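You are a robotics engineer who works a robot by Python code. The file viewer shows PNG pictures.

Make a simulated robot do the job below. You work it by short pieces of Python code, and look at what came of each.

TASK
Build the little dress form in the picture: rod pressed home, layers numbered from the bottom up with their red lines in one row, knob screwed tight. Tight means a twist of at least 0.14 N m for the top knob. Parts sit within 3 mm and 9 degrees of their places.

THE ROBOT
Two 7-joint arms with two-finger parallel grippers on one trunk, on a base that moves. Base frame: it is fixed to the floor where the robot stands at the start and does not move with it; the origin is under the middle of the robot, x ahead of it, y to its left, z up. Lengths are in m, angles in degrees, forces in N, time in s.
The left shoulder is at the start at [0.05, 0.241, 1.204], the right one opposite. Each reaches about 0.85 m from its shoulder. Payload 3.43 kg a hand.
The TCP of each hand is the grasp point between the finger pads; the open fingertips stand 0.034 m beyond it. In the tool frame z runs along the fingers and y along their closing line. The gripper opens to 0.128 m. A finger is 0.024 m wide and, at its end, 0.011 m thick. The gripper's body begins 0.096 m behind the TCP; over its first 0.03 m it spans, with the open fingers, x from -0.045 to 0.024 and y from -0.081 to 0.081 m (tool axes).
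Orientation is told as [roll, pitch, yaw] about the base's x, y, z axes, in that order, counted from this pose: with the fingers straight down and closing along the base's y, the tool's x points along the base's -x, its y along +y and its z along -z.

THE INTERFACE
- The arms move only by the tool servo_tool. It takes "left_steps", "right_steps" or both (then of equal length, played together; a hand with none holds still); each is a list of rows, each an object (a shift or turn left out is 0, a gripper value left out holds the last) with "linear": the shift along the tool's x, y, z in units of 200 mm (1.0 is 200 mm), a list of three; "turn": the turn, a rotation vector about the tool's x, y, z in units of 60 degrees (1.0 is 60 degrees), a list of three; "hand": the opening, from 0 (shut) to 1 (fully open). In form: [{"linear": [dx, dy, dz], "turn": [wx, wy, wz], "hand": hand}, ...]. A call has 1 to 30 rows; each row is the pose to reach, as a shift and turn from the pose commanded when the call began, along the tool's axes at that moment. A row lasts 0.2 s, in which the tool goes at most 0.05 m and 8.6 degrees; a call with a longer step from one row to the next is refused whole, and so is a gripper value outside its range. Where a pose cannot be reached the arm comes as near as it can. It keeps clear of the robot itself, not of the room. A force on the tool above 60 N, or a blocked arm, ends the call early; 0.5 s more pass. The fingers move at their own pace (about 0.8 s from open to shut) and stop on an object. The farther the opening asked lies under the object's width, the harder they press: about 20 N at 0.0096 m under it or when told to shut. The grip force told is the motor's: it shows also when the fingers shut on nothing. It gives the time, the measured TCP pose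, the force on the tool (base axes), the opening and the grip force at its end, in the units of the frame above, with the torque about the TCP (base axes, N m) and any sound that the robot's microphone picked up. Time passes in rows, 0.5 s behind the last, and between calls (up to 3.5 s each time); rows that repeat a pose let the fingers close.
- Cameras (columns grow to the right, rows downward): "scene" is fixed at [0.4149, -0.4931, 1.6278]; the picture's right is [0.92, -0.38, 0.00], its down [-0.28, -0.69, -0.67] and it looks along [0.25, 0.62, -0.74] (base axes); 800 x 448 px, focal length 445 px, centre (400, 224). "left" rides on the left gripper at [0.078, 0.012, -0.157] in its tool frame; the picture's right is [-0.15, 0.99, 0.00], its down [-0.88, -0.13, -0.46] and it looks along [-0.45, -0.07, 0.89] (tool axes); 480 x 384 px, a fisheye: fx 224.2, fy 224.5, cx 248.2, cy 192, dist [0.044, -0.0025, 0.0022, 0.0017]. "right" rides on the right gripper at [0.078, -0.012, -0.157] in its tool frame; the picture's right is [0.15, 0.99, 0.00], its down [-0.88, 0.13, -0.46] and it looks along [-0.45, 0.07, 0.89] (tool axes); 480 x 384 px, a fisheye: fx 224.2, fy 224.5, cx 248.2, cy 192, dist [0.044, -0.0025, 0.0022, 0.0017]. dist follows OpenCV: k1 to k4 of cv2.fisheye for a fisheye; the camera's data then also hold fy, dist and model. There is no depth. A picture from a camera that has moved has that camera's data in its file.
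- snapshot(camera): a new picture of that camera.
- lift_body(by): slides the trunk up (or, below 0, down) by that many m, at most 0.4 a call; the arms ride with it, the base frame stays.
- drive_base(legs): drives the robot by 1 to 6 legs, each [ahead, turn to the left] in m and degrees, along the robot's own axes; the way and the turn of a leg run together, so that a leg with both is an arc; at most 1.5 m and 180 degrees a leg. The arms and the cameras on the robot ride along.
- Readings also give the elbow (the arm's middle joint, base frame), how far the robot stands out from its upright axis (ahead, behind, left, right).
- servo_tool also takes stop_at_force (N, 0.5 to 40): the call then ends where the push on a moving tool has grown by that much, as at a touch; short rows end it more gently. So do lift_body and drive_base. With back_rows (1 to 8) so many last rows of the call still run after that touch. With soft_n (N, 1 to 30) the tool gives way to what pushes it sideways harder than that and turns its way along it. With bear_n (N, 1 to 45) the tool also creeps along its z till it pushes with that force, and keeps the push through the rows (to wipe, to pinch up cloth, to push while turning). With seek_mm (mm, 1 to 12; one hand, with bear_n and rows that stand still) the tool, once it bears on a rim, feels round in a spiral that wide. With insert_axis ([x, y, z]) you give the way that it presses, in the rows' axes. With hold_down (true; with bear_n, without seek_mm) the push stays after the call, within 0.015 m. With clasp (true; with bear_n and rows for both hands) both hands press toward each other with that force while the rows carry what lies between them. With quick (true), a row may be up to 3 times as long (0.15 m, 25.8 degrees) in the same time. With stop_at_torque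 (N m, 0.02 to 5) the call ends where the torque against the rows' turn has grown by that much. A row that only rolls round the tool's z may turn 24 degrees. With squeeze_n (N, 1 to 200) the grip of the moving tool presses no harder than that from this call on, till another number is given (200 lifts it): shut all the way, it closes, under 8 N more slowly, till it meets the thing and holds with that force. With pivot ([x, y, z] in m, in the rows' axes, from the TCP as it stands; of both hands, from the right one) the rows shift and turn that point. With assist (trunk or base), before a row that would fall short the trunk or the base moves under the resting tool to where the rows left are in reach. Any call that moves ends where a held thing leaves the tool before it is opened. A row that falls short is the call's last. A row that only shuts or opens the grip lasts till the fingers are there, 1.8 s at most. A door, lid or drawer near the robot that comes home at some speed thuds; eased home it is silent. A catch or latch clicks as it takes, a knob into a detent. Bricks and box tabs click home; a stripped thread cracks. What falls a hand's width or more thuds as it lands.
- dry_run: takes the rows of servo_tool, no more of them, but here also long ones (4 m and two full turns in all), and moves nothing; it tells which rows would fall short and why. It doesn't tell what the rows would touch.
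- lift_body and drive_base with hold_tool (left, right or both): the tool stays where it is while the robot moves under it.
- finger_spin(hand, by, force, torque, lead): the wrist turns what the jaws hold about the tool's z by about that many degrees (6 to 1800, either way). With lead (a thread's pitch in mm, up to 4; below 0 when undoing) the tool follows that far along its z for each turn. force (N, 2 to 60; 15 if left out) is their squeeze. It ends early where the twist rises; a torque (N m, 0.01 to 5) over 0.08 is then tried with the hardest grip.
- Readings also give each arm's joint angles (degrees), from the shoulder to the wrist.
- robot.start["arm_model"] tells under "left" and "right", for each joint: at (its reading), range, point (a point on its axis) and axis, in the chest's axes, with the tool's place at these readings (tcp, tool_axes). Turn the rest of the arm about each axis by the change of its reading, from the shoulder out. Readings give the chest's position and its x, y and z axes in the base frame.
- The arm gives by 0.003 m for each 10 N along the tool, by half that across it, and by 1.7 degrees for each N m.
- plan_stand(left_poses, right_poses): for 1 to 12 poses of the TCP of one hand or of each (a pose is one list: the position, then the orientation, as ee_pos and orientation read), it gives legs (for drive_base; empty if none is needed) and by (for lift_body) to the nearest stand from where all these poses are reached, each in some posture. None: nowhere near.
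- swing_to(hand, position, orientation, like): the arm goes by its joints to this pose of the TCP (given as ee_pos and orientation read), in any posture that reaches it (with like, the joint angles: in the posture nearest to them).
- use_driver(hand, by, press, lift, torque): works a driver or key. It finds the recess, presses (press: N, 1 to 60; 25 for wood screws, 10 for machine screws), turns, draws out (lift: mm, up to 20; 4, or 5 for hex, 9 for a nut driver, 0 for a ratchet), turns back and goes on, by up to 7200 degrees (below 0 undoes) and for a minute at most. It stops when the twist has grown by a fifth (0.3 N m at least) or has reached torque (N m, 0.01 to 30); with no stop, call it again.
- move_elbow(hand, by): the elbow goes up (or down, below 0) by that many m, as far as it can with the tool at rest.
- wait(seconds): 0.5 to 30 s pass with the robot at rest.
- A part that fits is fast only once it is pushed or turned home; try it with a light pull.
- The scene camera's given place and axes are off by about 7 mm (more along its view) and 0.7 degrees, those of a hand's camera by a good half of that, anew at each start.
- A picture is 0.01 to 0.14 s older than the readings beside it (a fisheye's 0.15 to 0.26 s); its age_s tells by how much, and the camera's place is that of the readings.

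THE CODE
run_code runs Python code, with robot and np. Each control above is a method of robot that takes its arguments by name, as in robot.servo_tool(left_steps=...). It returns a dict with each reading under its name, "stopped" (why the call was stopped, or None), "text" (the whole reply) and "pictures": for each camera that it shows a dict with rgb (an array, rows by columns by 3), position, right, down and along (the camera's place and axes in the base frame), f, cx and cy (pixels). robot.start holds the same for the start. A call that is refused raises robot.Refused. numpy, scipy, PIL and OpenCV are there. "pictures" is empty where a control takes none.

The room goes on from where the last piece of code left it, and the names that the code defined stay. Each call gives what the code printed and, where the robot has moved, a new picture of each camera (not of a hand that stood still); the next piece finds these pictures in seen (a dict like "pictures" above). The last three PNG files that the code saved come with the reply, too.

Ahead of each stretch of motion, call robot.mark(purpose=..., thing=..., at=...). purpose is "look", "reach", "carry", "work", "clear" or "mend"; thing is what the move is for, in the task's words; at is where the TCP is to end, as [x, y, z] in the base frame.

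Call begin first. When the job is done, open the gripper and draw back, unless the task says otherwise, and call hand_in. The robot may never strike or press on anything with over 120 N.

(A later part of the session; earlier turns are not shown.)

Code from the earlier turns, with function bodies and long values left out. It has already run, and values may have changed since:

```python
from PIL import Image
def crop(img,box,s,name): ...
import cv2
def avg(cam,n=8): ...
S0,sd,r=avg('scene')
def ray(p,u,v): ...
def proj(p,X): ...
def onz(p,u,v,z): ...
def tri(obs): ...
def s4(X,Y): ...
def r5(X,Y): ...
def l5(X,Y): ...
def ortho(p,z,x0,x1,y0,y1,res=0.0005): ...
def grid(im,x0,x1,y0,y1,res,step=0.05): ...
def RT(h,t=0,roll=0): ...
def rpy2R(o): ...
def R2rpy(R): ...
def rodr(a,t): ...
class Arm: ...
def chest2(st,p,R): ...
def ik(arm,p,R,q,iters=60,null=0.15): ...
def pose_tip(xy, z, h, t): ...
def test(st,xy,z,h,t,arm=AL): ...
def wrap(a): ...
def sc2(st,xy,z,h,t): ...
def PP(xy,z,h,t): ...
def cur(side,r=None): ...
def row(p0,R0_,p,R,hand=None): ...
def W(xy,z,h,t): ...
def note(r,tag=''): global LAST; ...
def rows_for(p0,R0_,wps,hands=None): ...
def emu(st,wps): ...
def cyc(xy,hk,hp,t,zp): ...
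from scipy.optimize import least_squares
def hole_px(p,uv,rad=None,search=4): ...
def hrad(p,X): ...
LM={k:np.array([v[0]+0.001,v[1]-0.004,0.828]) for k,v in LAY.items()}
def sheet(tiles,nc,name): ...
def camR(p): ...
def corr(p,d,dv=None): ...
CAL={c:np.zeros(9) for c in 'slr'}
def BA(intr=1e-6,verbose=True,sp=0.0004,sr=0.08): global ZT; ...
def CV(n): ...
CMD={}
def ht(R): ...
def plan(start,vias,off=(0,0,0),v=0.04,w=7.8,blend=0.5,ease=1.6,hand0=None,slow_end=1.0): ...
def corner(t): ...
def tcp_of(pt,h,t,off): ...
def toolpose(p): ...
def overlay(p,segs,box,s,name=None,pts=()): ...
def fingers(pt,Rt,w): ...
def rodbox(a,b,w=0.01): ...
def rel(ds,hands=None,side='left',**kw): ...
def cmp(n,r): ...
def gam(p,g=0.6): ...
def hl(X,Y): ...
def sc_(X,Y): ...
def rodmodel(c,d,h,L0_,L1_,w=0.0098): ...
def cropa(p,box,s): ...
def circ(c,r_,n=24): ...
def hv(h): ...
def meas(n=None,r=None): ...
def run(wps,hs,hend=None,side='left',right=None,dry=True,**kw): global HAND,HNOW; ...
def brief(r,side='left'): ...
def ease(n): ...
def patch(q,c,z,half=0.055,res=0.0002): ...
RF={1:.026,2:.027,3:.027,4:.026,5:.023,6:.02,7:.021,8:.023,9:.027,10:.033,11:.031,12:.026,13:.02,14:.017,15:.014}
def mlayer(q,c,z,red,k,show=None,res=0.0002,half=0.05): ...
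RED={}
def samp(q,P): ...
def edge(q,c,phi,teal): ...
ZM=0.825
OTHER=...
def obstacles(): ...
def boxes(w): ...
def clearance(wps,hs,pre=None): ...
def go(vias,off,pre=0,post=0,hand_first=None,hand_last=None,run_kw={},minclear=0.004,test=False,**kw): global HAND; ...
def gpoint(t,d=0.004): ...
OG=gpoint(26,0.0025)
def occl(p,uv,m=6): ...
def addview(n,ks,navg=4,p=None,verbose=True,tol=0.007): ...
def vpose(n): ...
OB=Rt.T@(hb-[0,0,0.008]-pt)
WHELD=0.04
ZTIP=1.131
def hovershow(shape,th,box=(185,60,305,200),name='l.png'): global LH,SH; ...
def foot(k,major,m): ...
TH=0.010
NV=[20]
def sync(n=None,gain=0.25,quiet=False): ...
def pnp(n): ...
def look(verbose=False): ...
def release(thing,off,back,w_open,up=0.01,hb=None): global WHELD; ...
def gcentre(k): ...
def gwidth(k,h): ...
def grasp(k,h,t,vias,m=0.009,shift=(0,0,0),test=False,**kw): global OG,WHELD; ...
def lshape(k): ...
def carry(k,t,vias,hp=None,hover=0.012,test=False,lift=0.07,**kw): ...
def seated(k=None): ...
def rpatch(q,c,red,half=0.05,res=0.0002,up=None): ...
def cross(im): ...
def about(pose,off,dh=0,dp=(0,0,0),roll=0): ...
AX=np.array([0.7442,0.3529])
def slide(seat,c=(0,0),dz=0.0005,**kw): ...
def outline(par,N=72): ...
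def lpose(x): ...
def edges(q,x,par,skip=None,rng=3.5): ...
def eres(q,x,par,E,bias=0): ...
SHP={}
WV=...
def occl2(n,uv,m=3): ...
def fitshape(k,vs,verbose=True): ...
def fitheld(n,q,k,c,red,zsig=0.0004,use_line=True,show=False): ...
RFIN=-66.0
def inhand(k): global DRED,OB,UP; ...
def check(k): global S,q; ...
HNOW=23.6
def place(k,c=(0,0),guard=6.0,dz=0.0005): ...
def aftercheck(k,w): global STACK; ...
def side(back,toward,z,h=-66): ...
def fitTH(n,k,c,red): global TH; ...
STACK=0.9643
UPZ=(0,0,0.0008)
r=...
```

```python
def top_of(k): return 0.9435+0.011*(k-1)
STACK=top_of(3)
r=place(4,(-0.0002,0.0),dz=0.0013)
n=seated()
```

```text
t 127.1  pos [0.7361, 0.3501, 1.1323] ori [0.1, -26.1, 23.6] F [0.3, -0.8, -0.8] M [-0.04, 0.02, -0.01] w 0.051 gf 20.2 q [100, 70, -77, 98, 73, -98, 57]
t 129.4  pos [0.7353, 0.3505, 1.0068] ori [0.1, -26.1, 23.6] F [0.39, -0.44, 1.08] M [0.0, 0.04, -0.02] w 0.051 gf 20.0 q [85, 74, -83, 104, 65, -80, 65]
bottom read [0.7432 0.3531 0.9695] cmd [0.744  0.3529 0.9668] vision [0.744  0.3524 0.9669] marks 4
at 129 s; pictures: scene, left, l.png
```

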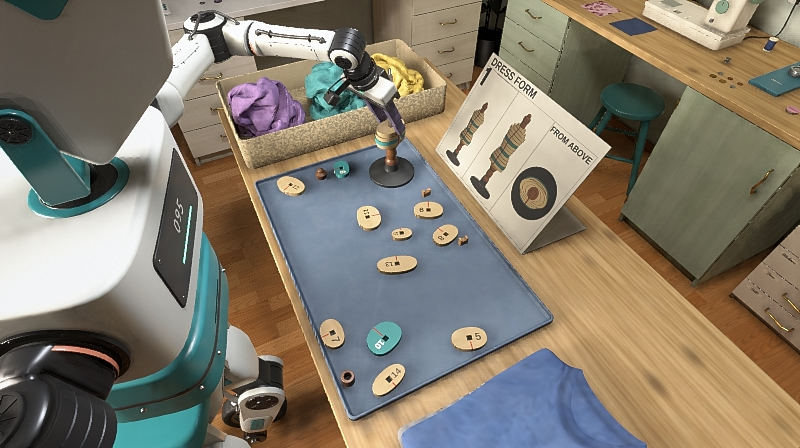

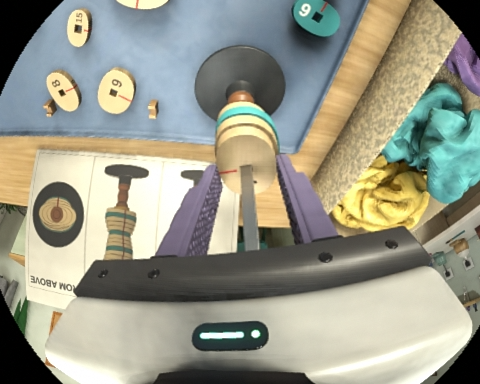

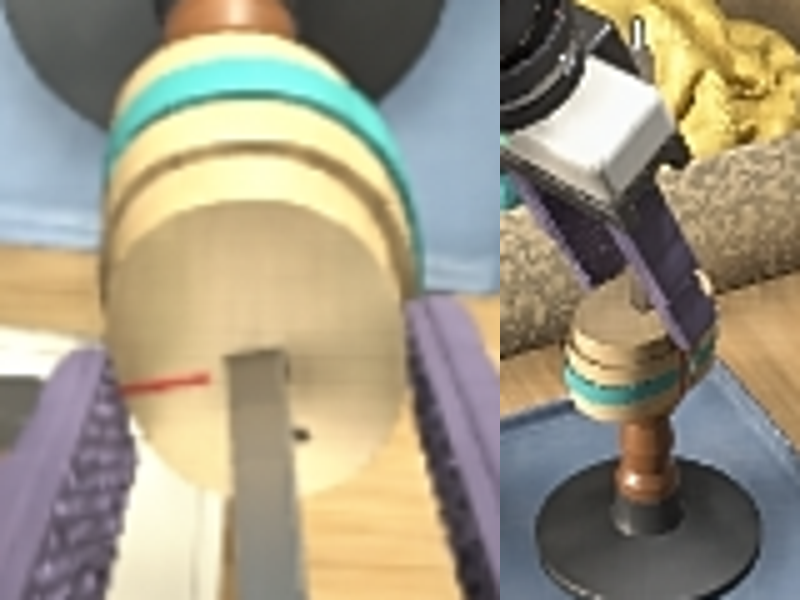

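```python
STACK=top_of(4)
r=release('layer 4',OG,0.075,0.070,up=0.02); aftercheck(4,0.070)
r=grasp(5,RED[5],26,[([0.665,0.12,0.97],-30,26)],m=0.008,shift=UPZ)
if r and inhand(5):
    r=carry(5,26,[([0.68,0.18,1.18],0.85)],hp=-66)
    if r: check(5)
```

```text
near {'f+': (3, 2, [0.73, 0.38, 0.97]), 'f-': (2, 2, [0.75, 0.32, 0.97]), 'body': (3, 1, [0.74, 0.35, 1.11])} rows 6
t 131.4  pos [0.667, 0.3191, 1.0239] ori [0.1, -26.2, 23.6] F [0.3, 0.2, -0.2] M [0.02, -0.04, -0.01] w 0.0699 gf 0.1 q [86, 80, -80, 121, 67, -88, 74]
layer 4 on the stack [  0.7463   0.3529   0.9751 -65.1365   0.7038  -1.1241] 43
t 137.3  pos [0.7009, -0.1612, 0.8634] ori [-0.1, -25.9, -104.2] F [-0.03, -0.18, 0.16] M [0.0, 0.0, 0.0] w 0.0686 gf 20.1 q [73, 6, -84, 51, 95, -66, -54]
L35 shift [ 0.4 -0.  -0.1] red -102.3+-2.4 tilt [ 0.  -1.4] +- [0.5 1.4] n 45 line False mad 0.08
in hand: OB [0.0099 0.0003 0.0366] DRED 2.0 roll 1.3 pitch 0.3 corner z 0.8263 marks 3
sync [ 0.8 -0.3  0.1] [ 0.08  0.09 -0.17]
held part passes the rod at 0.233
t 141.8  pos [0.7417, 0.3595, 1.1809] ori [-0.1, -26.0, -67.9] F [0.0, -1.0, -0.2] M [-0.02, 0.01, -0.02] w 0.0686 gf 19.7 q [101, 64, -69, 60, 102, -106, -54]
hover: cam-cmd [ 0.3 -1.   0.1] read-cmd [0.5 0.  0.6] [-0.03  0.01 -0.06]
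H shift [ 0.2 -0.2  0.1] red -67.5+-0.6 tilt [0.9 0.4] +- [0.3 0.4] n 52 line True mad 0.10
at 142 s; pictures: scene, left, l.png
```

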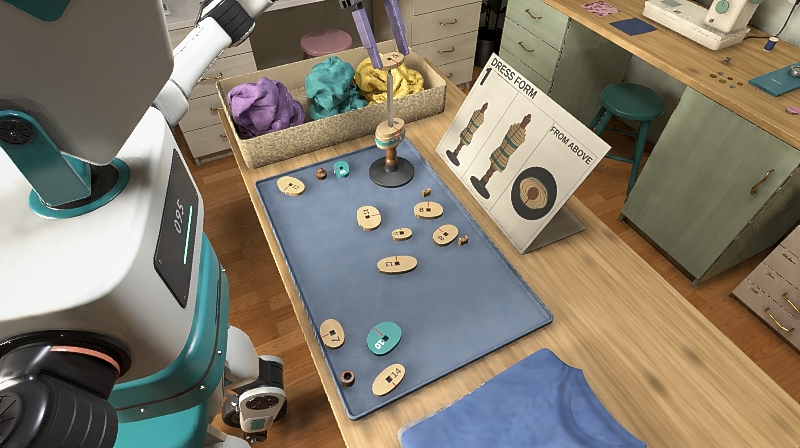

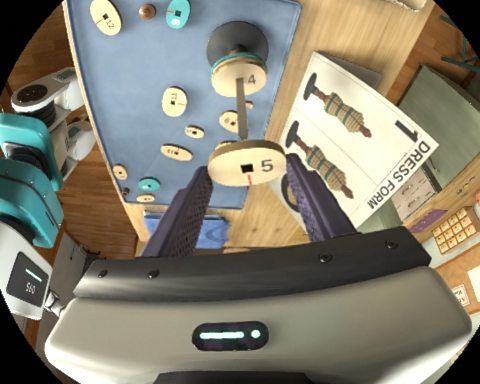

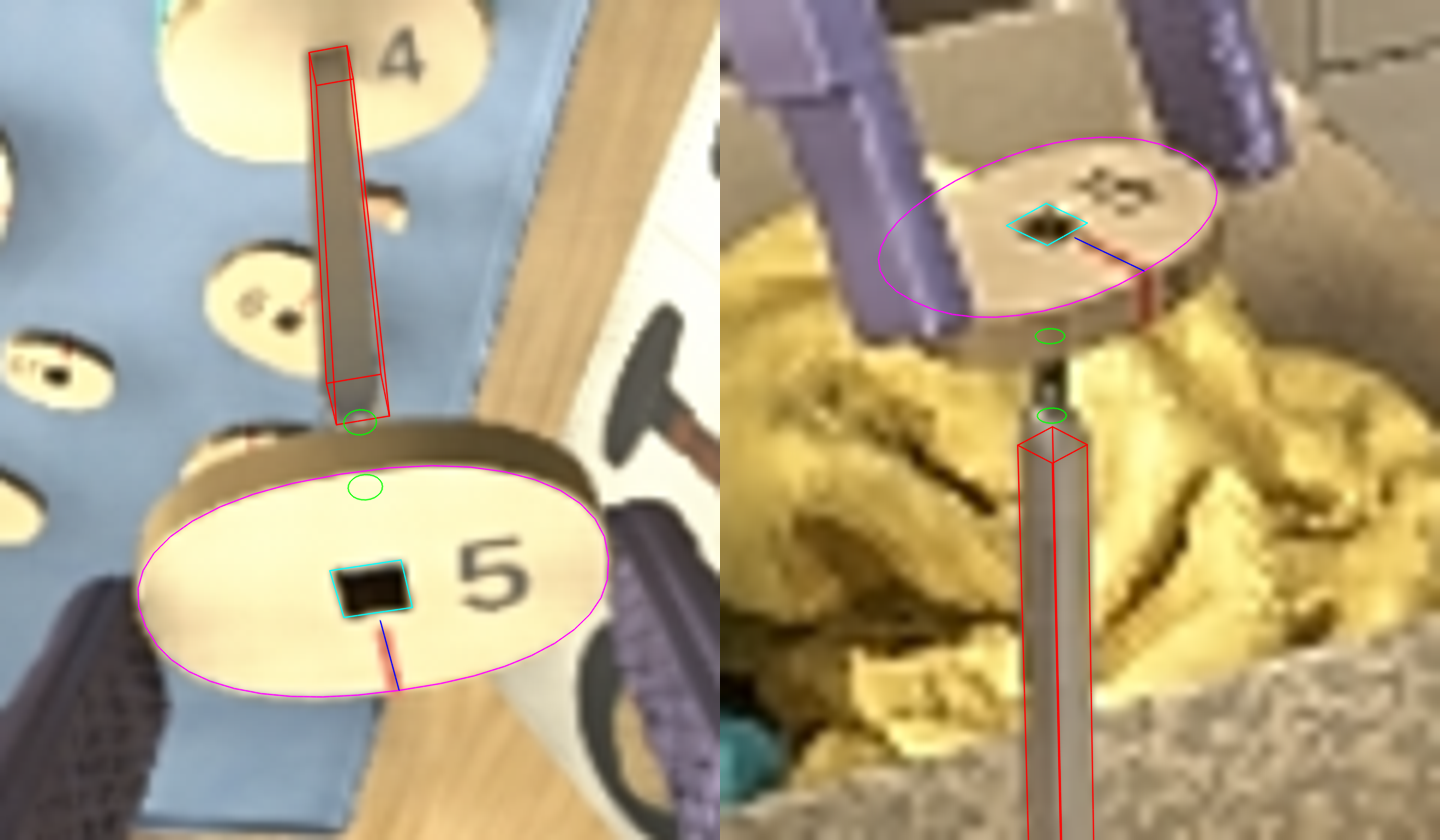

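```python
def place(k,c=(0,0),dh=0,guard=6.0,dz=0.0013):
    global HNOW
    seat=STACK; P0=CMD['left']; b=P0[0]+P0[1]@OB; c=np.array([*c,0.0])
    robot.mark(purpose='carry',thing='layer %s'%k if isinstance(k,int) else k,at=[float(a) for a in P0[0]+c+[0,0,seat-b[2]]])
    z1=ZTIP-0.036; short=z1-seat<0.035
    if short: z1=seat+dz
    L=b[2]-z1; n=int(np.ceil(L/0.005)); f=lambda i:min(1,(i+1)/2)
    wps=[about(P0,OB,dh*f(i),c*f(i)+[0,0,-L*(i+1)/n]) for i in range(n)]
    r=run(wps+[wps[-1]]*2*short,None,HNOW+dh,dry=False,stop_at_force=guard)
    if r['stopped'] or short: return r
    return slide(seat,dz=dz)
r=place(5,(-0.0004,-0.0001),dh=1.5)
n=seated()
```

```text
t 144.1  pos [0.7404, 0.358, 1.133] ori [0.0, -25.9, -66.7] F [1.0, 0.6, 0.4] M [0.03, -0.02, 0.02] w 0.0686 gf 19.7 q [96, 69, -71, 68, 104, -98, -52]
t 146.2  pos [0.7403, 0.3596, 1.0154] ori [0.0, -26.0, -66.6] F [2.24, 0.85, 1.15] M [-0.05, -0.04, 0.03] w 0.0686 gf 20.0 q [80, 74, -73, 74, 107, -81, -57]
bottom read [0.7434 0.3531 0.9781] cmd [0.7438 0.3528 0.9778] vision [0.7433 0.353  0.9786] marks 5
at 146 s; pictures: scene, left, l.png
```

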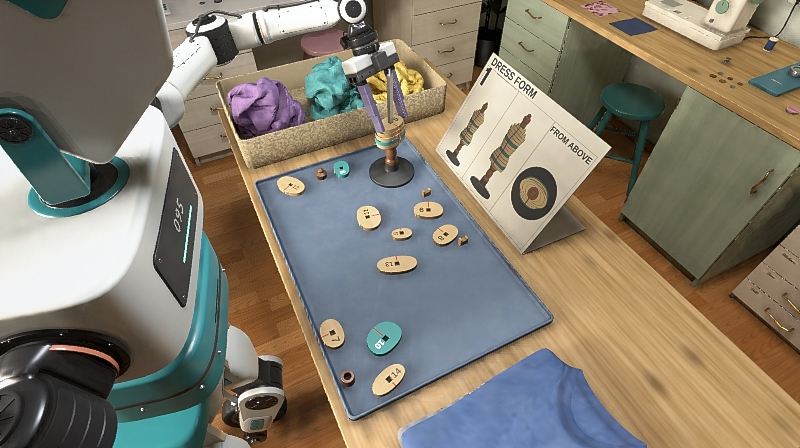

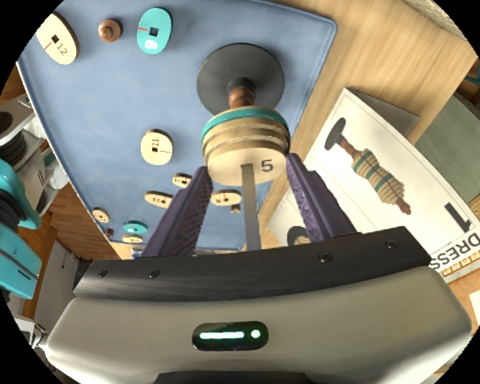

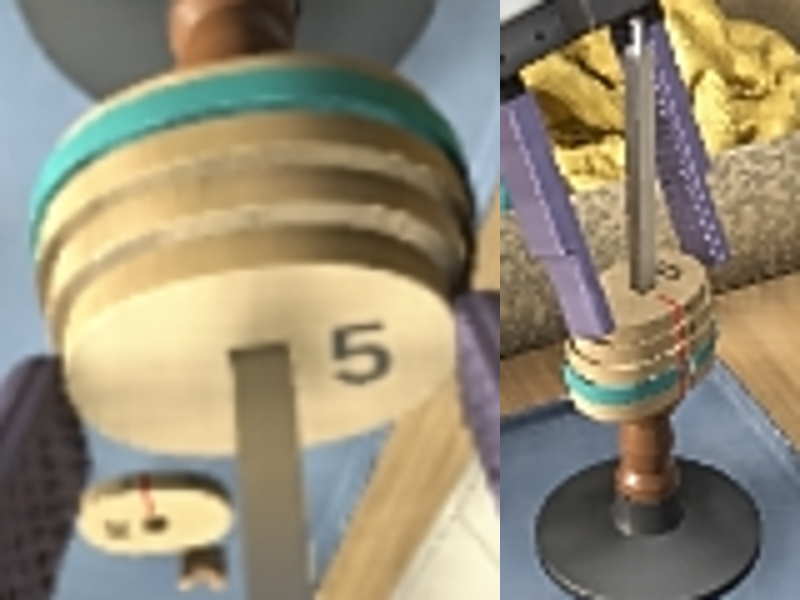

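```python
STACK=top_of(5); OTHER['knob']=([0.565,0.409],0.015,0.857)
def trial(k,h,t,hp,vin,vout,m=0.007,back=None):
    og=gpoint(t); g=gcentre(k)+[0,0,ZM+0.002]; hd=(gwidth(k,h)+2*m)/0.128
    seq=[(side(0.04,0,STACK+0.012),-66,26)] if back is None else back
    seq+=vin+[(g+[0,0,0.055],h,t),(g,h,t),(g+[0,0,0.07],h,t)]+vout+[([*AX,1.168],hp,t),([*AX,1.143],hp,t),([*AX,top_of(k-1)+0.002],hp,t)]
    W_=[]; prev=None
    for p,hh,tt in seq:
        if prev is not None and abs(hh-prev[1])>70:
            mid=((np.array(p)+prev[0])/2,(hh+prev[1])/2,(tt+prev[2])/2); W_.append((mid[0]-RT(*mid[1:])@og,RT(*mid[1:])))
        W_.append((np.array(p)-RT(hh,tt)@og,RT(hh,tt))); prev=(np.array(p),hh,tt)
    print(k,h,t,hp,robot.dry_run(left_steps=rows_for(*CMD['left'],W_))['text'][:170])
    gp=(g-RT(h,t)@og,RT(h,t)); c=clearance([gp],[hd],pre=gp); print('   at grasp',{a:(round(v[0]*1000),v[2]) for a,v in c.items() if v[0]<0.03})
trial(6,-9.1,26,114,[(side(0.045,0.11,1.0),-50,26)],[([0.66,0.36,1.18],70,26)])
trial(6,-189.1,-19,-66,[(side(0.045,0.13,1.0),-75,15),([0.6,0.39,0.96],-150,0)],[([0.64,0.38,1.18],-90,-19)])
trial(6,-99.1,26,24,[(side(0.045,0.11,1.0),-80,26)],[([0.64,0.36,1.18],0,26)],m=0.004)
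nn='L%d'%NV[0]; q=CV(nn); tl=[]
for z in (ZM,ZM+0.012):
    c=np.array([0.6,0.42,0]); half=0.075; res=0.00025; im=patch(q,c,z,half,res).copy()
    for major,col in ((0,(0,255,0)),(1,(255,0,255))):
        for poly in foot(6,major,0.005): cv2.polylines(im,[np.int32([[(half+c[1]-p[1])/res,(half+c[0]-p[0])/res] for p in poly])],False,col,1,cv2.LINE_AA)
    tl.append(im[:600,:600])
sheet(tl,2,'t.png')
```

```text
6 -9.1 26 114 every row is in reach
   at grasp {'body': (17, [0.56, 0.52, 0.92])}
6 -189.1 -19 -66 every row is in reach
   at grasp {'body': (19, [0.56, 0.52, 0.92])}
6 -99.1 26 24 every row is in reach
   at grasp {'f+': (26, [0.69, 0.38, 0.83]), 'f-': (-9, [0.56, 0.41, 0.84]), 'F-': (22, [0.56, 0.41, 0.84]), 'body': (22, [0.55, 0.52, 0.92]), 'cam': (-13, [0.64, 0.6, 0.95])}
at 146 s; pictures: scene, t.png
```

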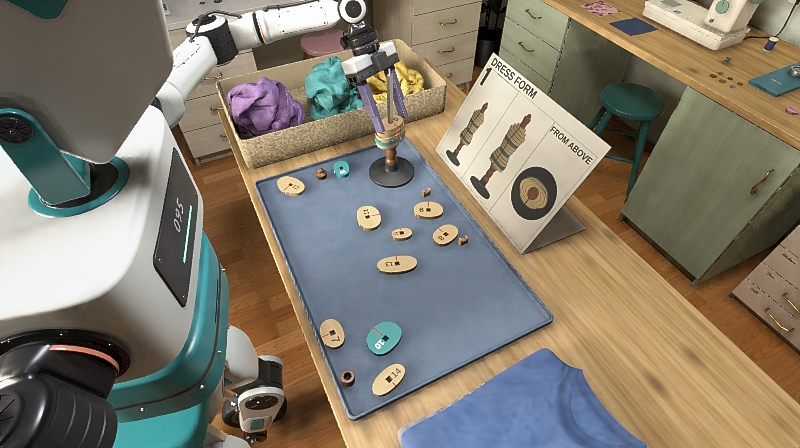

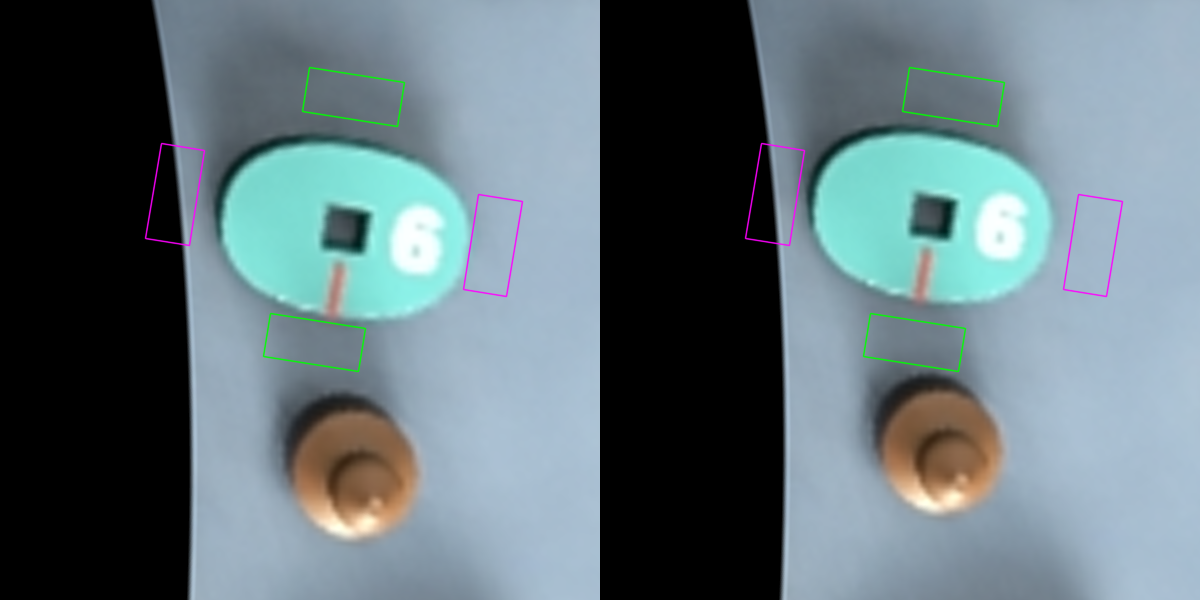

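```python
S=corr(S0,CAL['s']); q=CV('L24')
def seg(z,y0,dy=0.057): return [[x,y0+(x-0.389)*dy,z] for x in np.linspace(0.39,1.0,12)]
m=[(seg(0.822,0.518),(255,0,0)),(seg(0.92,0.515),(0,255,0)),(seg(0.94,0.515),(0,255,255))]
a=overlay(q,m,(300,0,480,250),3); b=overlay(S,m,(215,30,465,180),5)
Image.fromarray(np.hstack([a,b])).save('l.png')
```

```text
at 146 s; pictures: l.png
```

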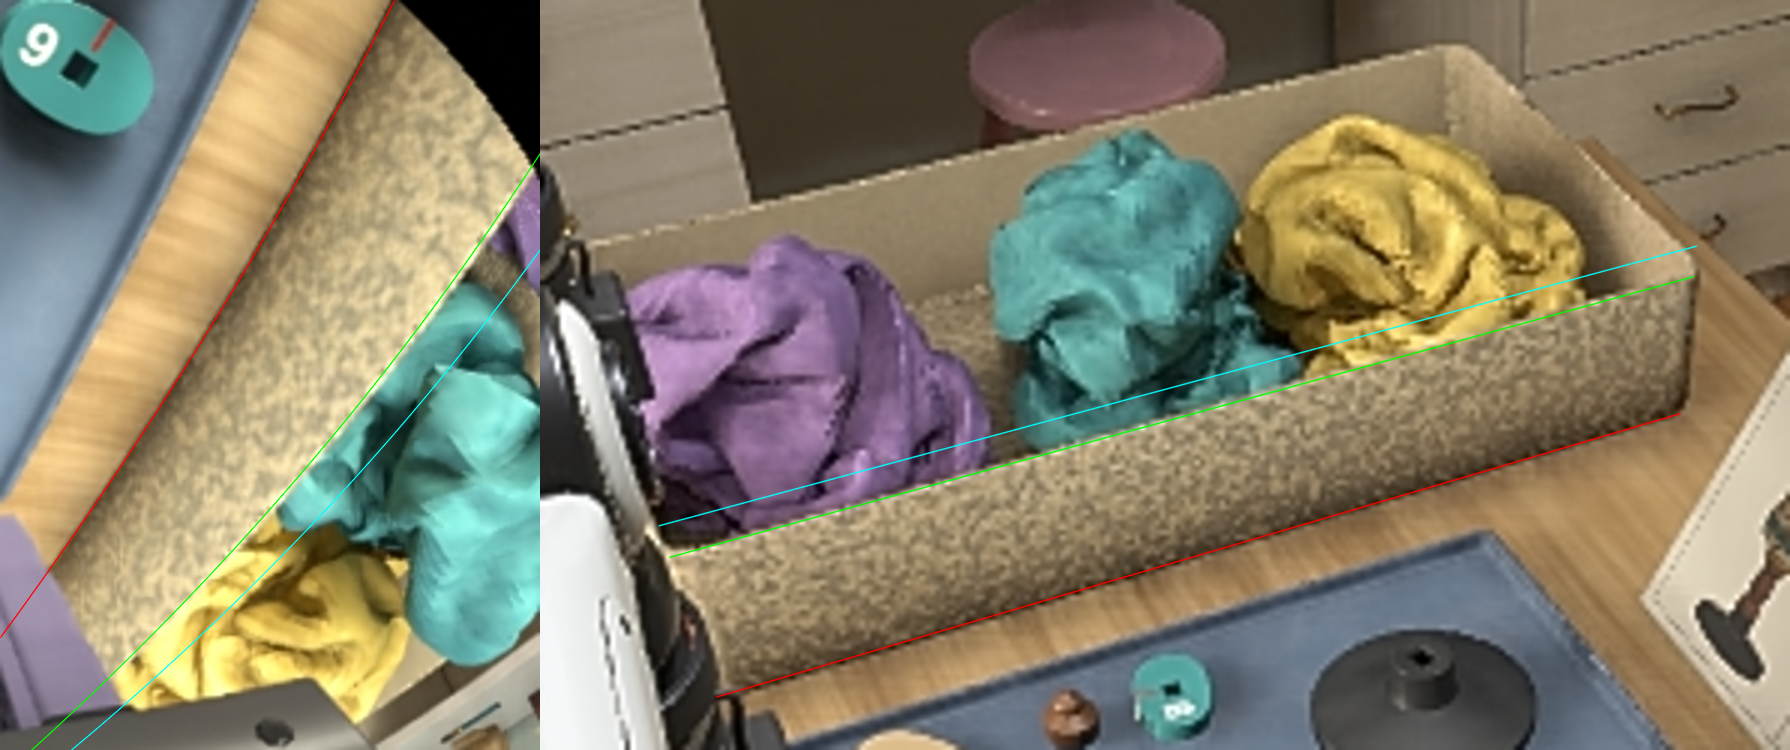

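```python
def fitheld(n,q,k,c,red,zsig=0.0004,use_line=True,show=False):
    x=np.r_[c,red,0,0]; x0=x.copy(); par=SHP[k]
    try:
        ch,rl,sd=mlayer(q,np.array(c),c[2],red,k); okl=0.0088<sd<0.0125 and np.linalg.norm(ch-c)<0.004 and use_line and abs(wrap(rl-red))<8
    except Exception: okl=False
    if okl: x[:2]=ch[:2]; uh=proj(q,ch); rr=(0.010+RF[k]-0.002)/2; ul=proj(q,ch+rr*hv(rl)); nl=np.array([ul[1]-uh[1],uh[0]-ul[0]]); nl/=np.linalg.norm(nl)
    for it in range(4):
        E=edges(q,x,par,lambda u:occl2(n,u),rng=3.0 if it<2 else 2.0)
        def res(x):
            out=[eres(q,x,par,E)/0.2,[(x[2]-x0[2])/zsig,x[4]/2,x[5]/2,(x[3]-x0[3])/1.2]]
            if okl:
                cc,R_=lpose(x); out+=[(proj(q,cc)-uh)/0.2,[(proj(q,cc+rr*R_[:,0])-ul)@nl/0.15]]
            return np.concatenate(out)
        s=least_squares(res,x,loss='cauchy',f_scale=1.5,x_scale='jac'); x=s.x
    sd=np.sqrt(np.diag(np.linalg.inv(s.jac.T@s.jac)))
    if show: print(n,'shift',np.round((x[:3]-c)*1000,1),'red %.1f+-%.1f'%(x[3],sd[3]),'tilt',x[4:].round(1),'n',len(E),'line',okl,'mad %.2f'%(0.2*np.median(abs(s.fun))))
    return x,len(E)
r=release('layer 5',OG,0.04,0.084,up=0.022)
r=grasp(6,RED[6]-180,26,[(side(0.05,0.125,1.0),-40,26)],m=0.005,shift=UPZ)
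if r and inhand(6):
    r=carry(6,26,[([0.635,0.385,1.19],0.7)],hp=114)
    if r: check(6)
```

```text
near {'f+': (-1, 1, [0.78, 0.37, 0.98]), 'f-': (0, 1, [0.71, 0.34, 0.98]), 'body': (2, 1, [0.74, 0.35, 1.12])} rows 5
t 148.0  pos [0.7249, 0.3946, 1.0387] ori [0.2, -26.2, -66.7] F [-0.4, -0.1, -0.2] M [0.02, -0.01, 0.01] w 0.0835 gf 0.1 q [81, 77, -71, 71, 108, -86, -61]
near {'body': (17, 12, [0.56, 0.52, 0.92])} rows 14
t 151.8  pos [0.6109, 0.4108, 0.8638] ori [0.1, -26.1, -9.0] F [0.3, -0.31, 0.04] M [0.02, 0.03, -0.02] w 0.0589 gf 19.8 q [65, 101, -95, 114, 69, -37, 24]
L37 shift [-1.   0.3  0.8] red 171.4+-0.4 tilt [0.3 0.4] n 51 line True mad 0.08
in hand: OB [0.0093 0.0005 0.0359] DRED -179.6 roll 0.2 pitch 0.5 corner z 0.8262 marks 1
sync [-1.1 -2.   1.2] [ 0.07 -0.11  0.13]
held part passes the rod at 0.118
t 156.8  pos [0.7458, 0.3474, 1.1804] ori [-0.4, -26.0, 113.8] F [-0.2, 1.1, 0.5] M [-0.01, -0.02, -0.01] w 0.0589 gf 19.2 q [123, 33, -126, 48, 99, -113, 126]
hover: cam-cmd [-0.3  1.2 -0.7] read-cmd [-1.8  1.1  1.1] [ 0.16 -0.3   0.03]
H shift [-0.3  1.1 -1.2] red -66.4+-0.4 tilt [-0.1  0.2] n 49 line True mad 0.13
at 157 s; pictures: scene, left, l.png
```

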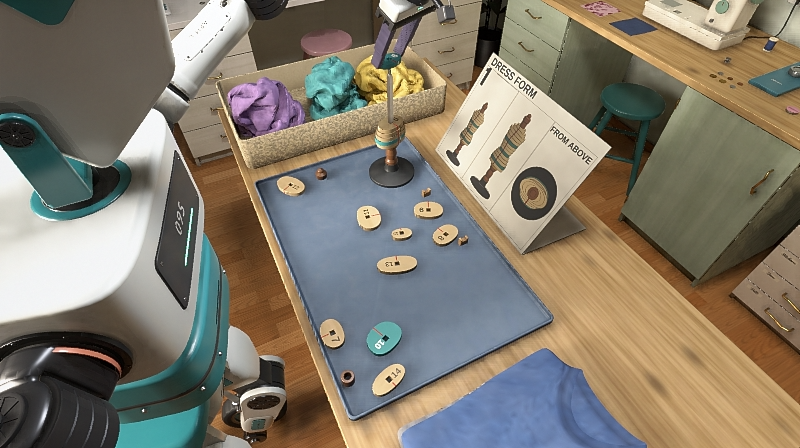

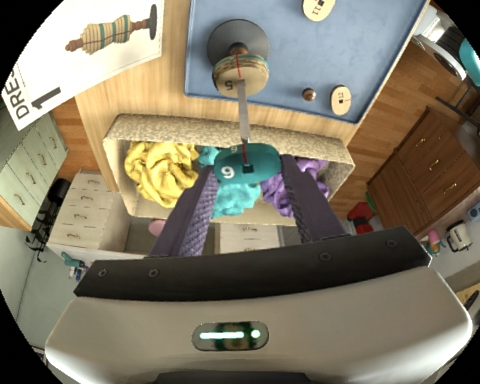

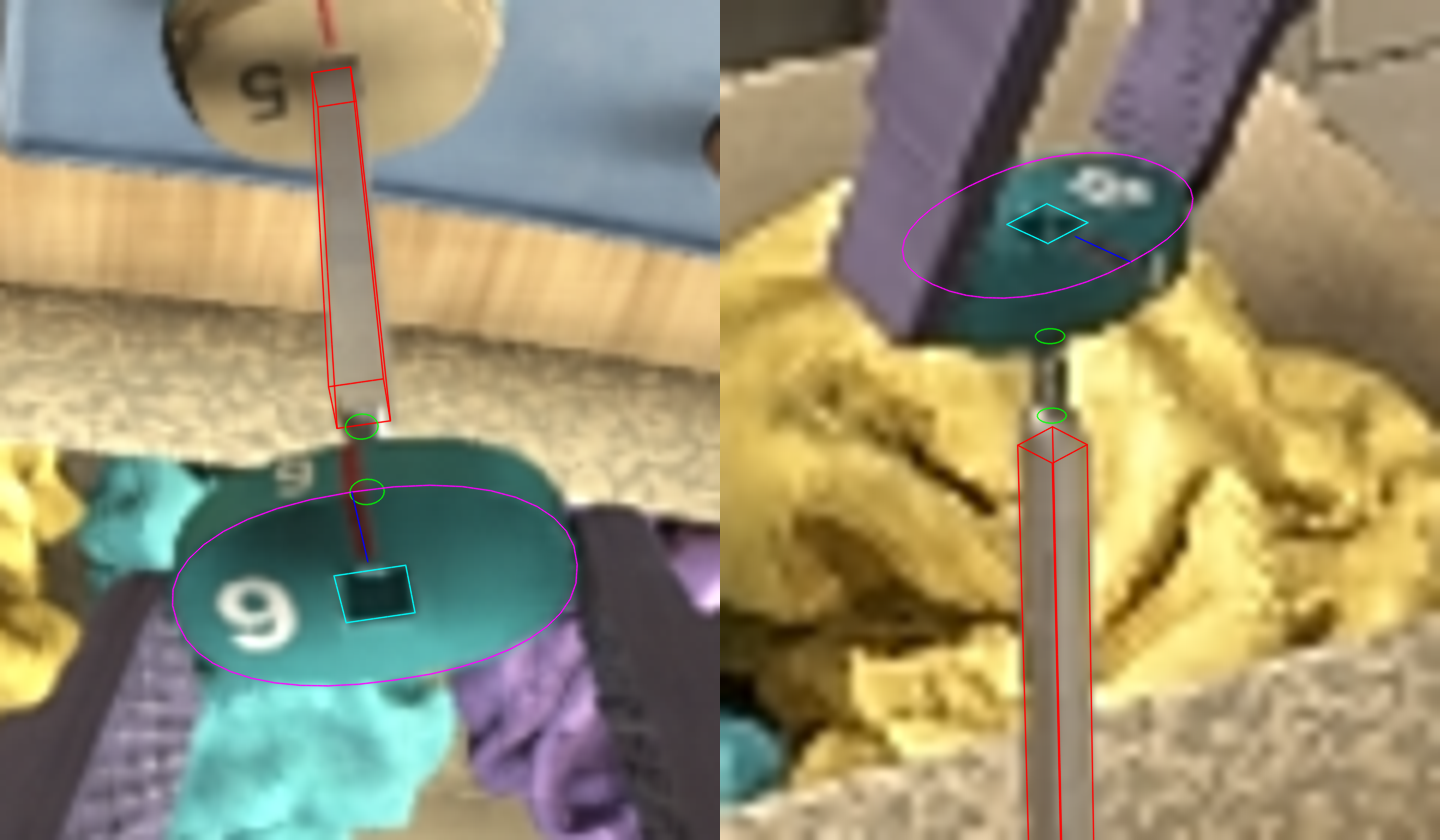

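```python
r=place(6,(0.0002,-0.0012),dh=0.2)
n=seated()
```

```text
t 159.2  pos [0.7466, 0.3457, 1.1328] ori [-0.2, -25.9, 113.6] F [0.3, -2.4, -0.2] M [-0.05, 0.06, -0.01] w 0.0589 gf 20.2 q [120, 37, -125, 55, 99, -109, 131]
t 161.3  pos [0.7471, 0.3451, 1.0262] ori [-0.2, -26.1, 113.7] F [-2.27, 0.98, 2.95] M [0.06, 0.09, 0.0] w 0.0589 gf 19.9 q [112, 39, -127, 62, 98, -98, 138]
bottom read [0.7438 0.3518 0.9899] cmd [0.7444 0.3517 0.9888] vision [0.7445 0.3516 0.9899] marks 2
at 161 s; pictures: scene, left, l.png
```

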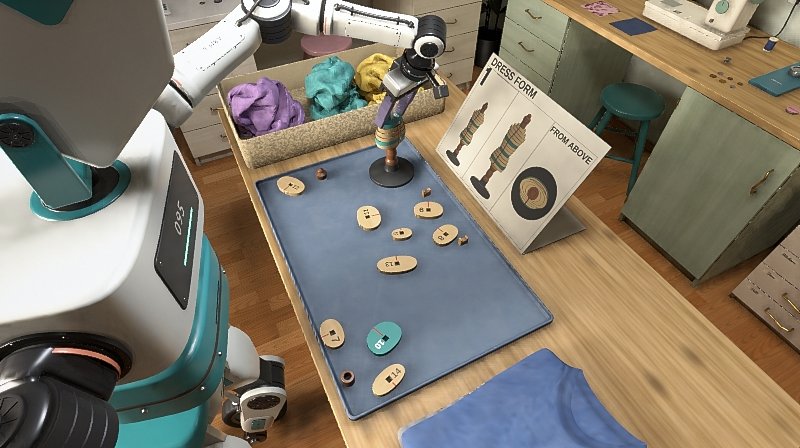

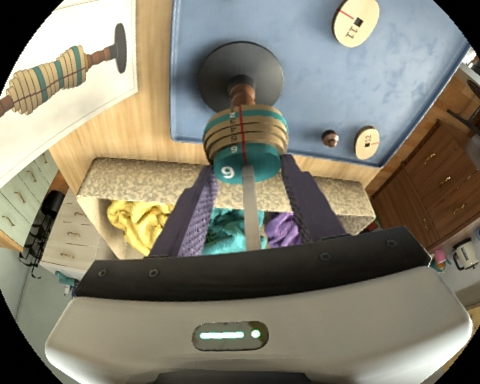

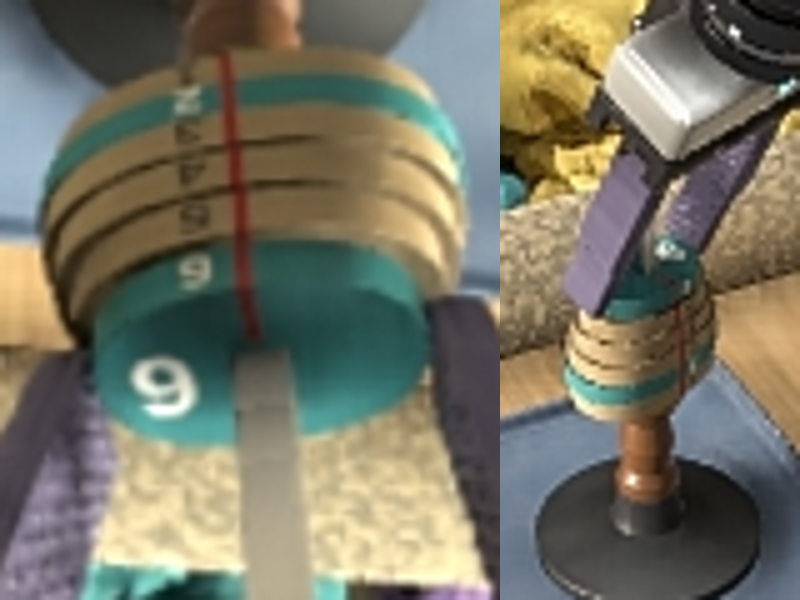

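```python
def gpoint(t,d=0.004):
    if t==0: return np.array([0,0,0.034])
    return corner(t)+RT(0,t).T@np.array([d*np.sign(t),0,0])
STACK=top_of(6)
r=release('layer 6',OG,0.045,0.074,up=0.022)
r=grasp(7,RED[7]+180,-18,[([0.70,0.17,1.0],85,12)],m=0.007,shift=UPZ)
if r and inhand(7):
    r=carry(7,-18,[([0.65,0.22,1.18],0.8)],hp=114)
    if r: check(7)
```

```text
near {'f+': (0, 1, [0.71, 0.34, 0.99]), 'f-': (0, 1, [0.78, 0.37, 0.99]), 'body': (3, 1, [0.74, 0.35, 1.13])} rows 5
t 163.6  pos [0.766, 0.3038, 1.047] ori [-0.4, -26.0, 113.7] F [0.2, -0.3, 0.0] M [0.0, 0.0, -0.02] w 0.0737 gf 0.1 q [110, 32, -125, 54, 100, -101, 138]
t 169.4  pos [0.455, -0.0541, 0.8626] ori [-0.1, 18.2, 3.5] F [0.03, 0.41, 0.17] M [0.0, 0.01, -0.03] w 0.0628 gf 20.4 q [88, 16, -111, 104, 102, -65, 96]
L39 shift [1.  0.  0.7] red -177.0+-0.3 tilt [-1. -1.] n 40 line True mad 0.10
in hand: OB [-0.0109  0.0002  0.0353] DRED 179.4 roll -1.0 pitch -0.9 corner z 0.8266 marks 0
sync [ 0.1 -0.6 -0.2] [-0.11  0.19  0.1 ]
held part passes the rod at 0.216
t 174.2  pos [0.7441, 0.3543, 1.1801] ori [-0.1, 17.8, 114.4] F [0.3, 1.0, -0.4] M [-0.01, 0.0, 0.0] w 0.0628 gf 19.9 q [123, 61, -104, 61, 111, -100, 128]
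hover: cam-cmd [-1.1  0.6 -0.6] read-cmd [-0.   0.8  0.1] [ 0.22 -0.01 -0.22]
H shift [ 0.1  0.2 -0.5] red 294.4+-0.5 tilt [-0.2  2. ] n 37 line True mad 0.07
at 174 s; pictures: scene, left, l.png
```

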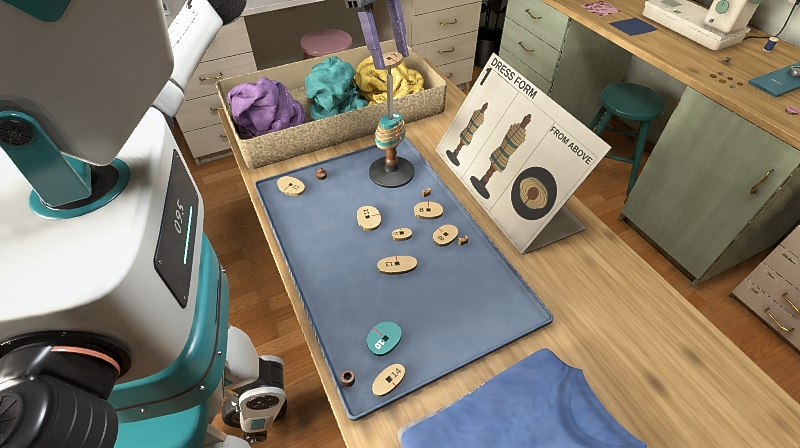

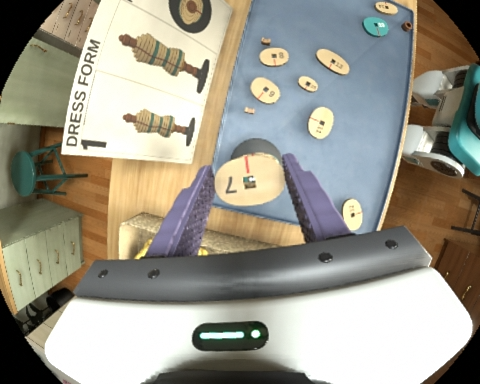

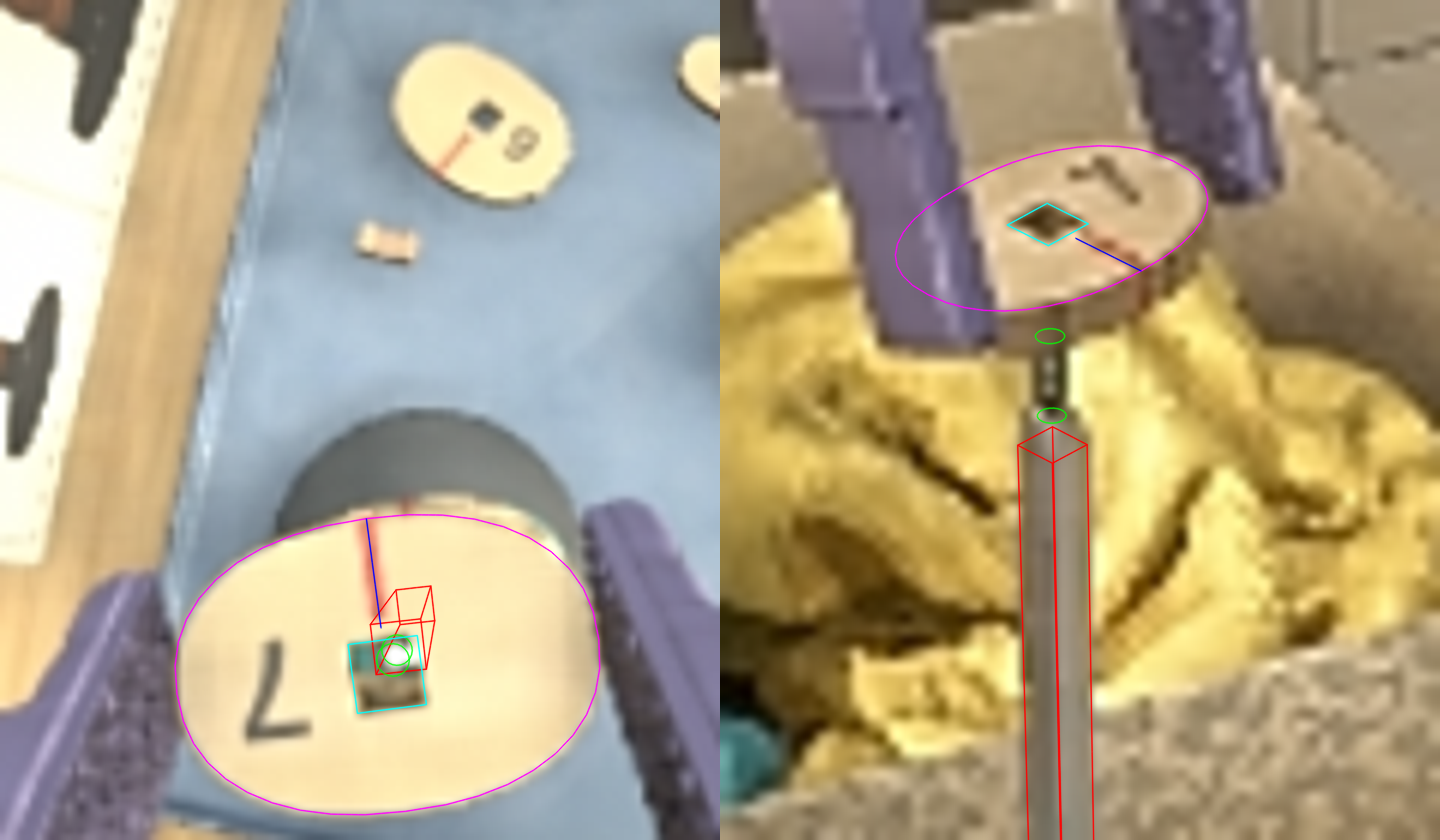

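```python
P0=CMD['left']; fin=about(P0,OB,0,(0,0,STACK+0.0013-(P0[0]+P0[1]@OB)[2])); print('tip in tool axes at the seat',fin[1].T@(np.array([*AX,ZTIP])-fin[0]))
r=place(7,(0.0003,-0.0004),dh=-0.3)
n=seated()
```

```text
tip in tool axes at the seat [ 0.0296  0.0002 -0.0894]
t 176.7  pos [0.7434, 0.3524, 1.1332] ori [0.0, 17.7, 114.5] F [-3.0, 0.5, 0.5] M [0.04, 0.04, 0.0] w 0.0628 gf 20.4 q [118, 64, -104, 66, 111, -94, 128]
t 178.5  pos [0.7441, 0.3528, 1.0369] ori [0.2, 17.9, 114.4] F [-2.94, 0.35, 1.39] M [0.0, 0.12, -0.03] w 0.0628 gf 19.9 q [110, 68, -109, 73, 111, -81, 127]
bottom read [0.744  0.3522 0.9999] cmd [0.7445 0.3525 0.9998] vision [0.744  0.3528 0.9993] marks 5
at 179 s; pictures: scene, left, l.png
```

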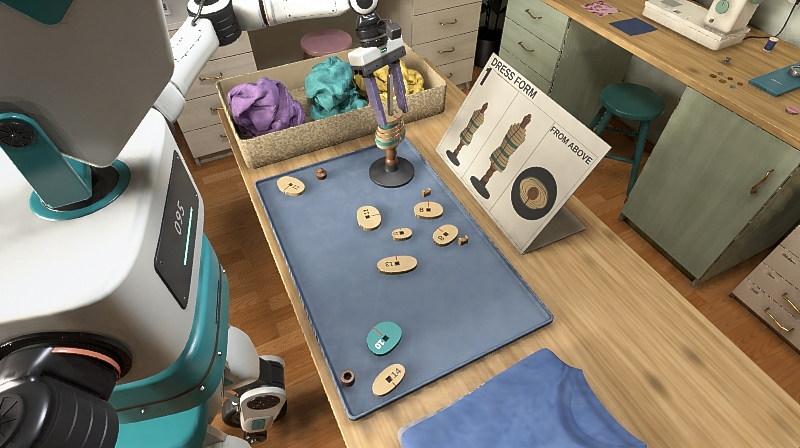

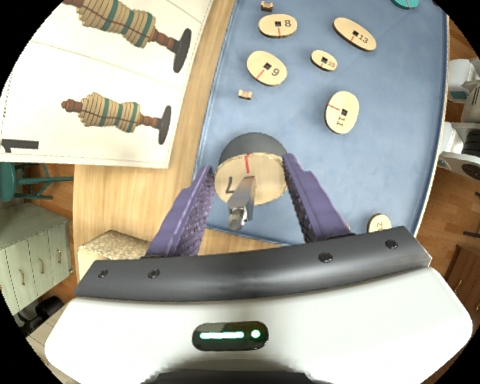

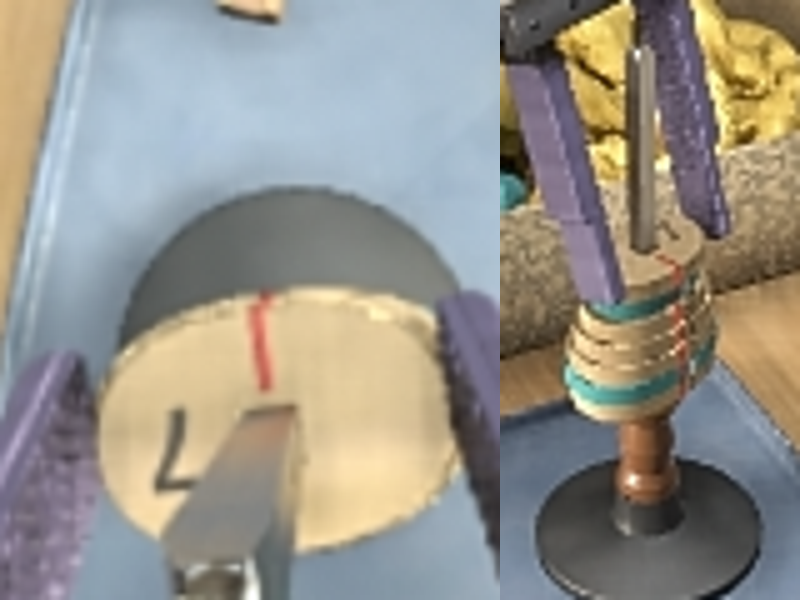

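```python
STACK=top_of(7); AX=np.array([0.744,0.3528]); AXB=AX.copy()
def release2(thing,w_open,vias):
    """vias: (shift of the grip point, heading change, tilt)"""
    global WHELD
    p0,R_=CMD['left']; h,t=ht(R_); h=HNOW+wrap(h-HNOW); g0=p0+R_@OG
    vs=[(g0+np.array(d),h+dh,tt,w_open/0.128) for d,dh,tt in vias]
    robot.mark(purpose='clear',thing=thing,at=tcp_of(*vs[-1][:3],OG))
    r=go(vs,OG,pre=1,hand_first=w_open/0.128,v=0.03,minclear=-0.006); WHELD=0
    return r
r=release2('layer 7',0.082,[([0,0,0.04],0,-12),(0.05*hv(-66)+[0,0,0.05],0,0)])
if r:
    r=grasp(8,RED[8],0,[],m=0.007,shift=(0,0,0.0005)) if False else grasp(8,RED[8],0,[([0.775,0.2,1.02],112,0)],m=0.007,shift=(0,0,0.0005))
if r and inhand(8):
    r=carry(8,0,[([0.74,0.21,1.18],0.85)],hp=-66)
    if r: check(8)
```

```text
near {'f+': (-3, 1, [0.71, 0.34, 1.0]), 'f-': (-1, 1, [0.78, 0.37, 1.0]), 'body': (1, 1, [0.74, 0.35, 1.13])} rows 7
t 180.8  pos [0.7688, 0.297, 1.0861] ori [0.3, -0.1, 114.4] F [-0.4, 0.4, -1.1] M [0.01, 0.01, 0.0] w 0.082 gf 0.1 q [114, 47, -112, 62, 106, -94, 136]
near {'f+': (18, 12, [0.8, 0.06, 0.83]), 'f-': (15, 12, [0.8, 0.06, 0.83])} rows 13
t 184.5  pos [0.776, 0.0911, 0.8615] ori [-0.2, -0.1, 110.6] F [0.23, -0.29, -0.05] M [-0.03, 0.0, 0.02] w 0.0666 gf 19.8 q [90, 23, -116, 58, 104, -68, 153]
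L41 shift [-0.1  0.3 -0.5] red 109.7+-1.4 tilt [-1.1 -4.2] n 39 line True mad 0.07
in hand: OB [0.0014 0.0006 0.0355] DRED -1.0 roll -3.6 pitch 2.5 corner z 0.8260 marks 1
sync [1.  0.7 1. ] [ 0.16 -0.15 -0.17]
at 185 s; pictures: scene, left
```

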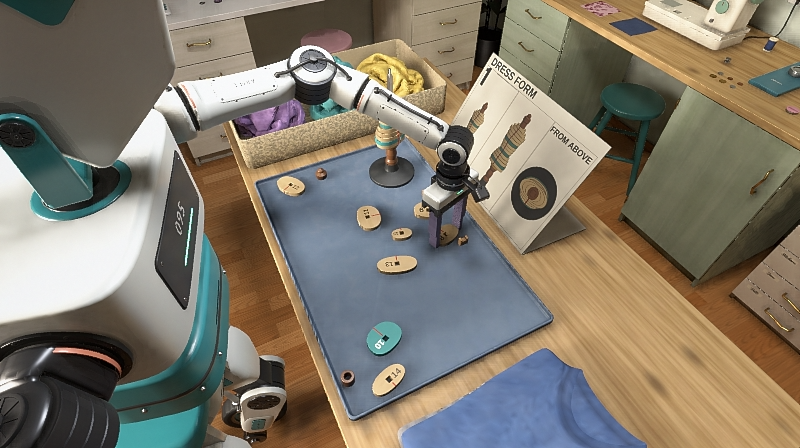

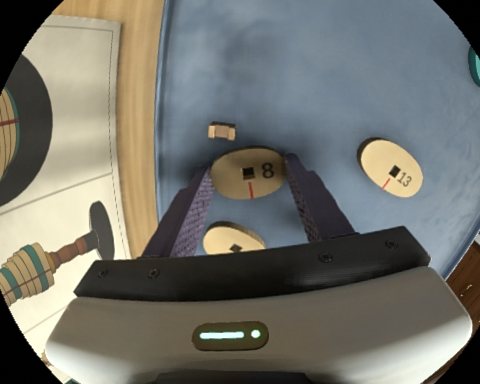

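```python
n='L41'; q=CV(n); LZ,_,_=avg('left',10); q['rgb']=LZ['rgb']
x=np.r_[LM[8]+[0,0.0003,0],110.8,0,0]; c,Rl=lpose(x); o=outline(SHP[8]); o=np.vstack([o,o[:1]]); P=c+np.c_[o,0*o[:,0]]@Rl.T
E=edges(q,x,SHP[8],lambda u:occl2(n,u),rng=2)
im=overlay(gam(q),[(P,(255,0,255)),(P-[0,0,0.0105],(0,255,0))],(200,138,298,208),12)
for e in E: cv2.circle(im,tuple(int(v) for v in (e[2]-[200,138])*12),3,(255,255,0) if e[1] else (0,255,255),-1)
Image.fromarray(im).save('l.png')
```

```text
at 185 s; pictures: l.png
```

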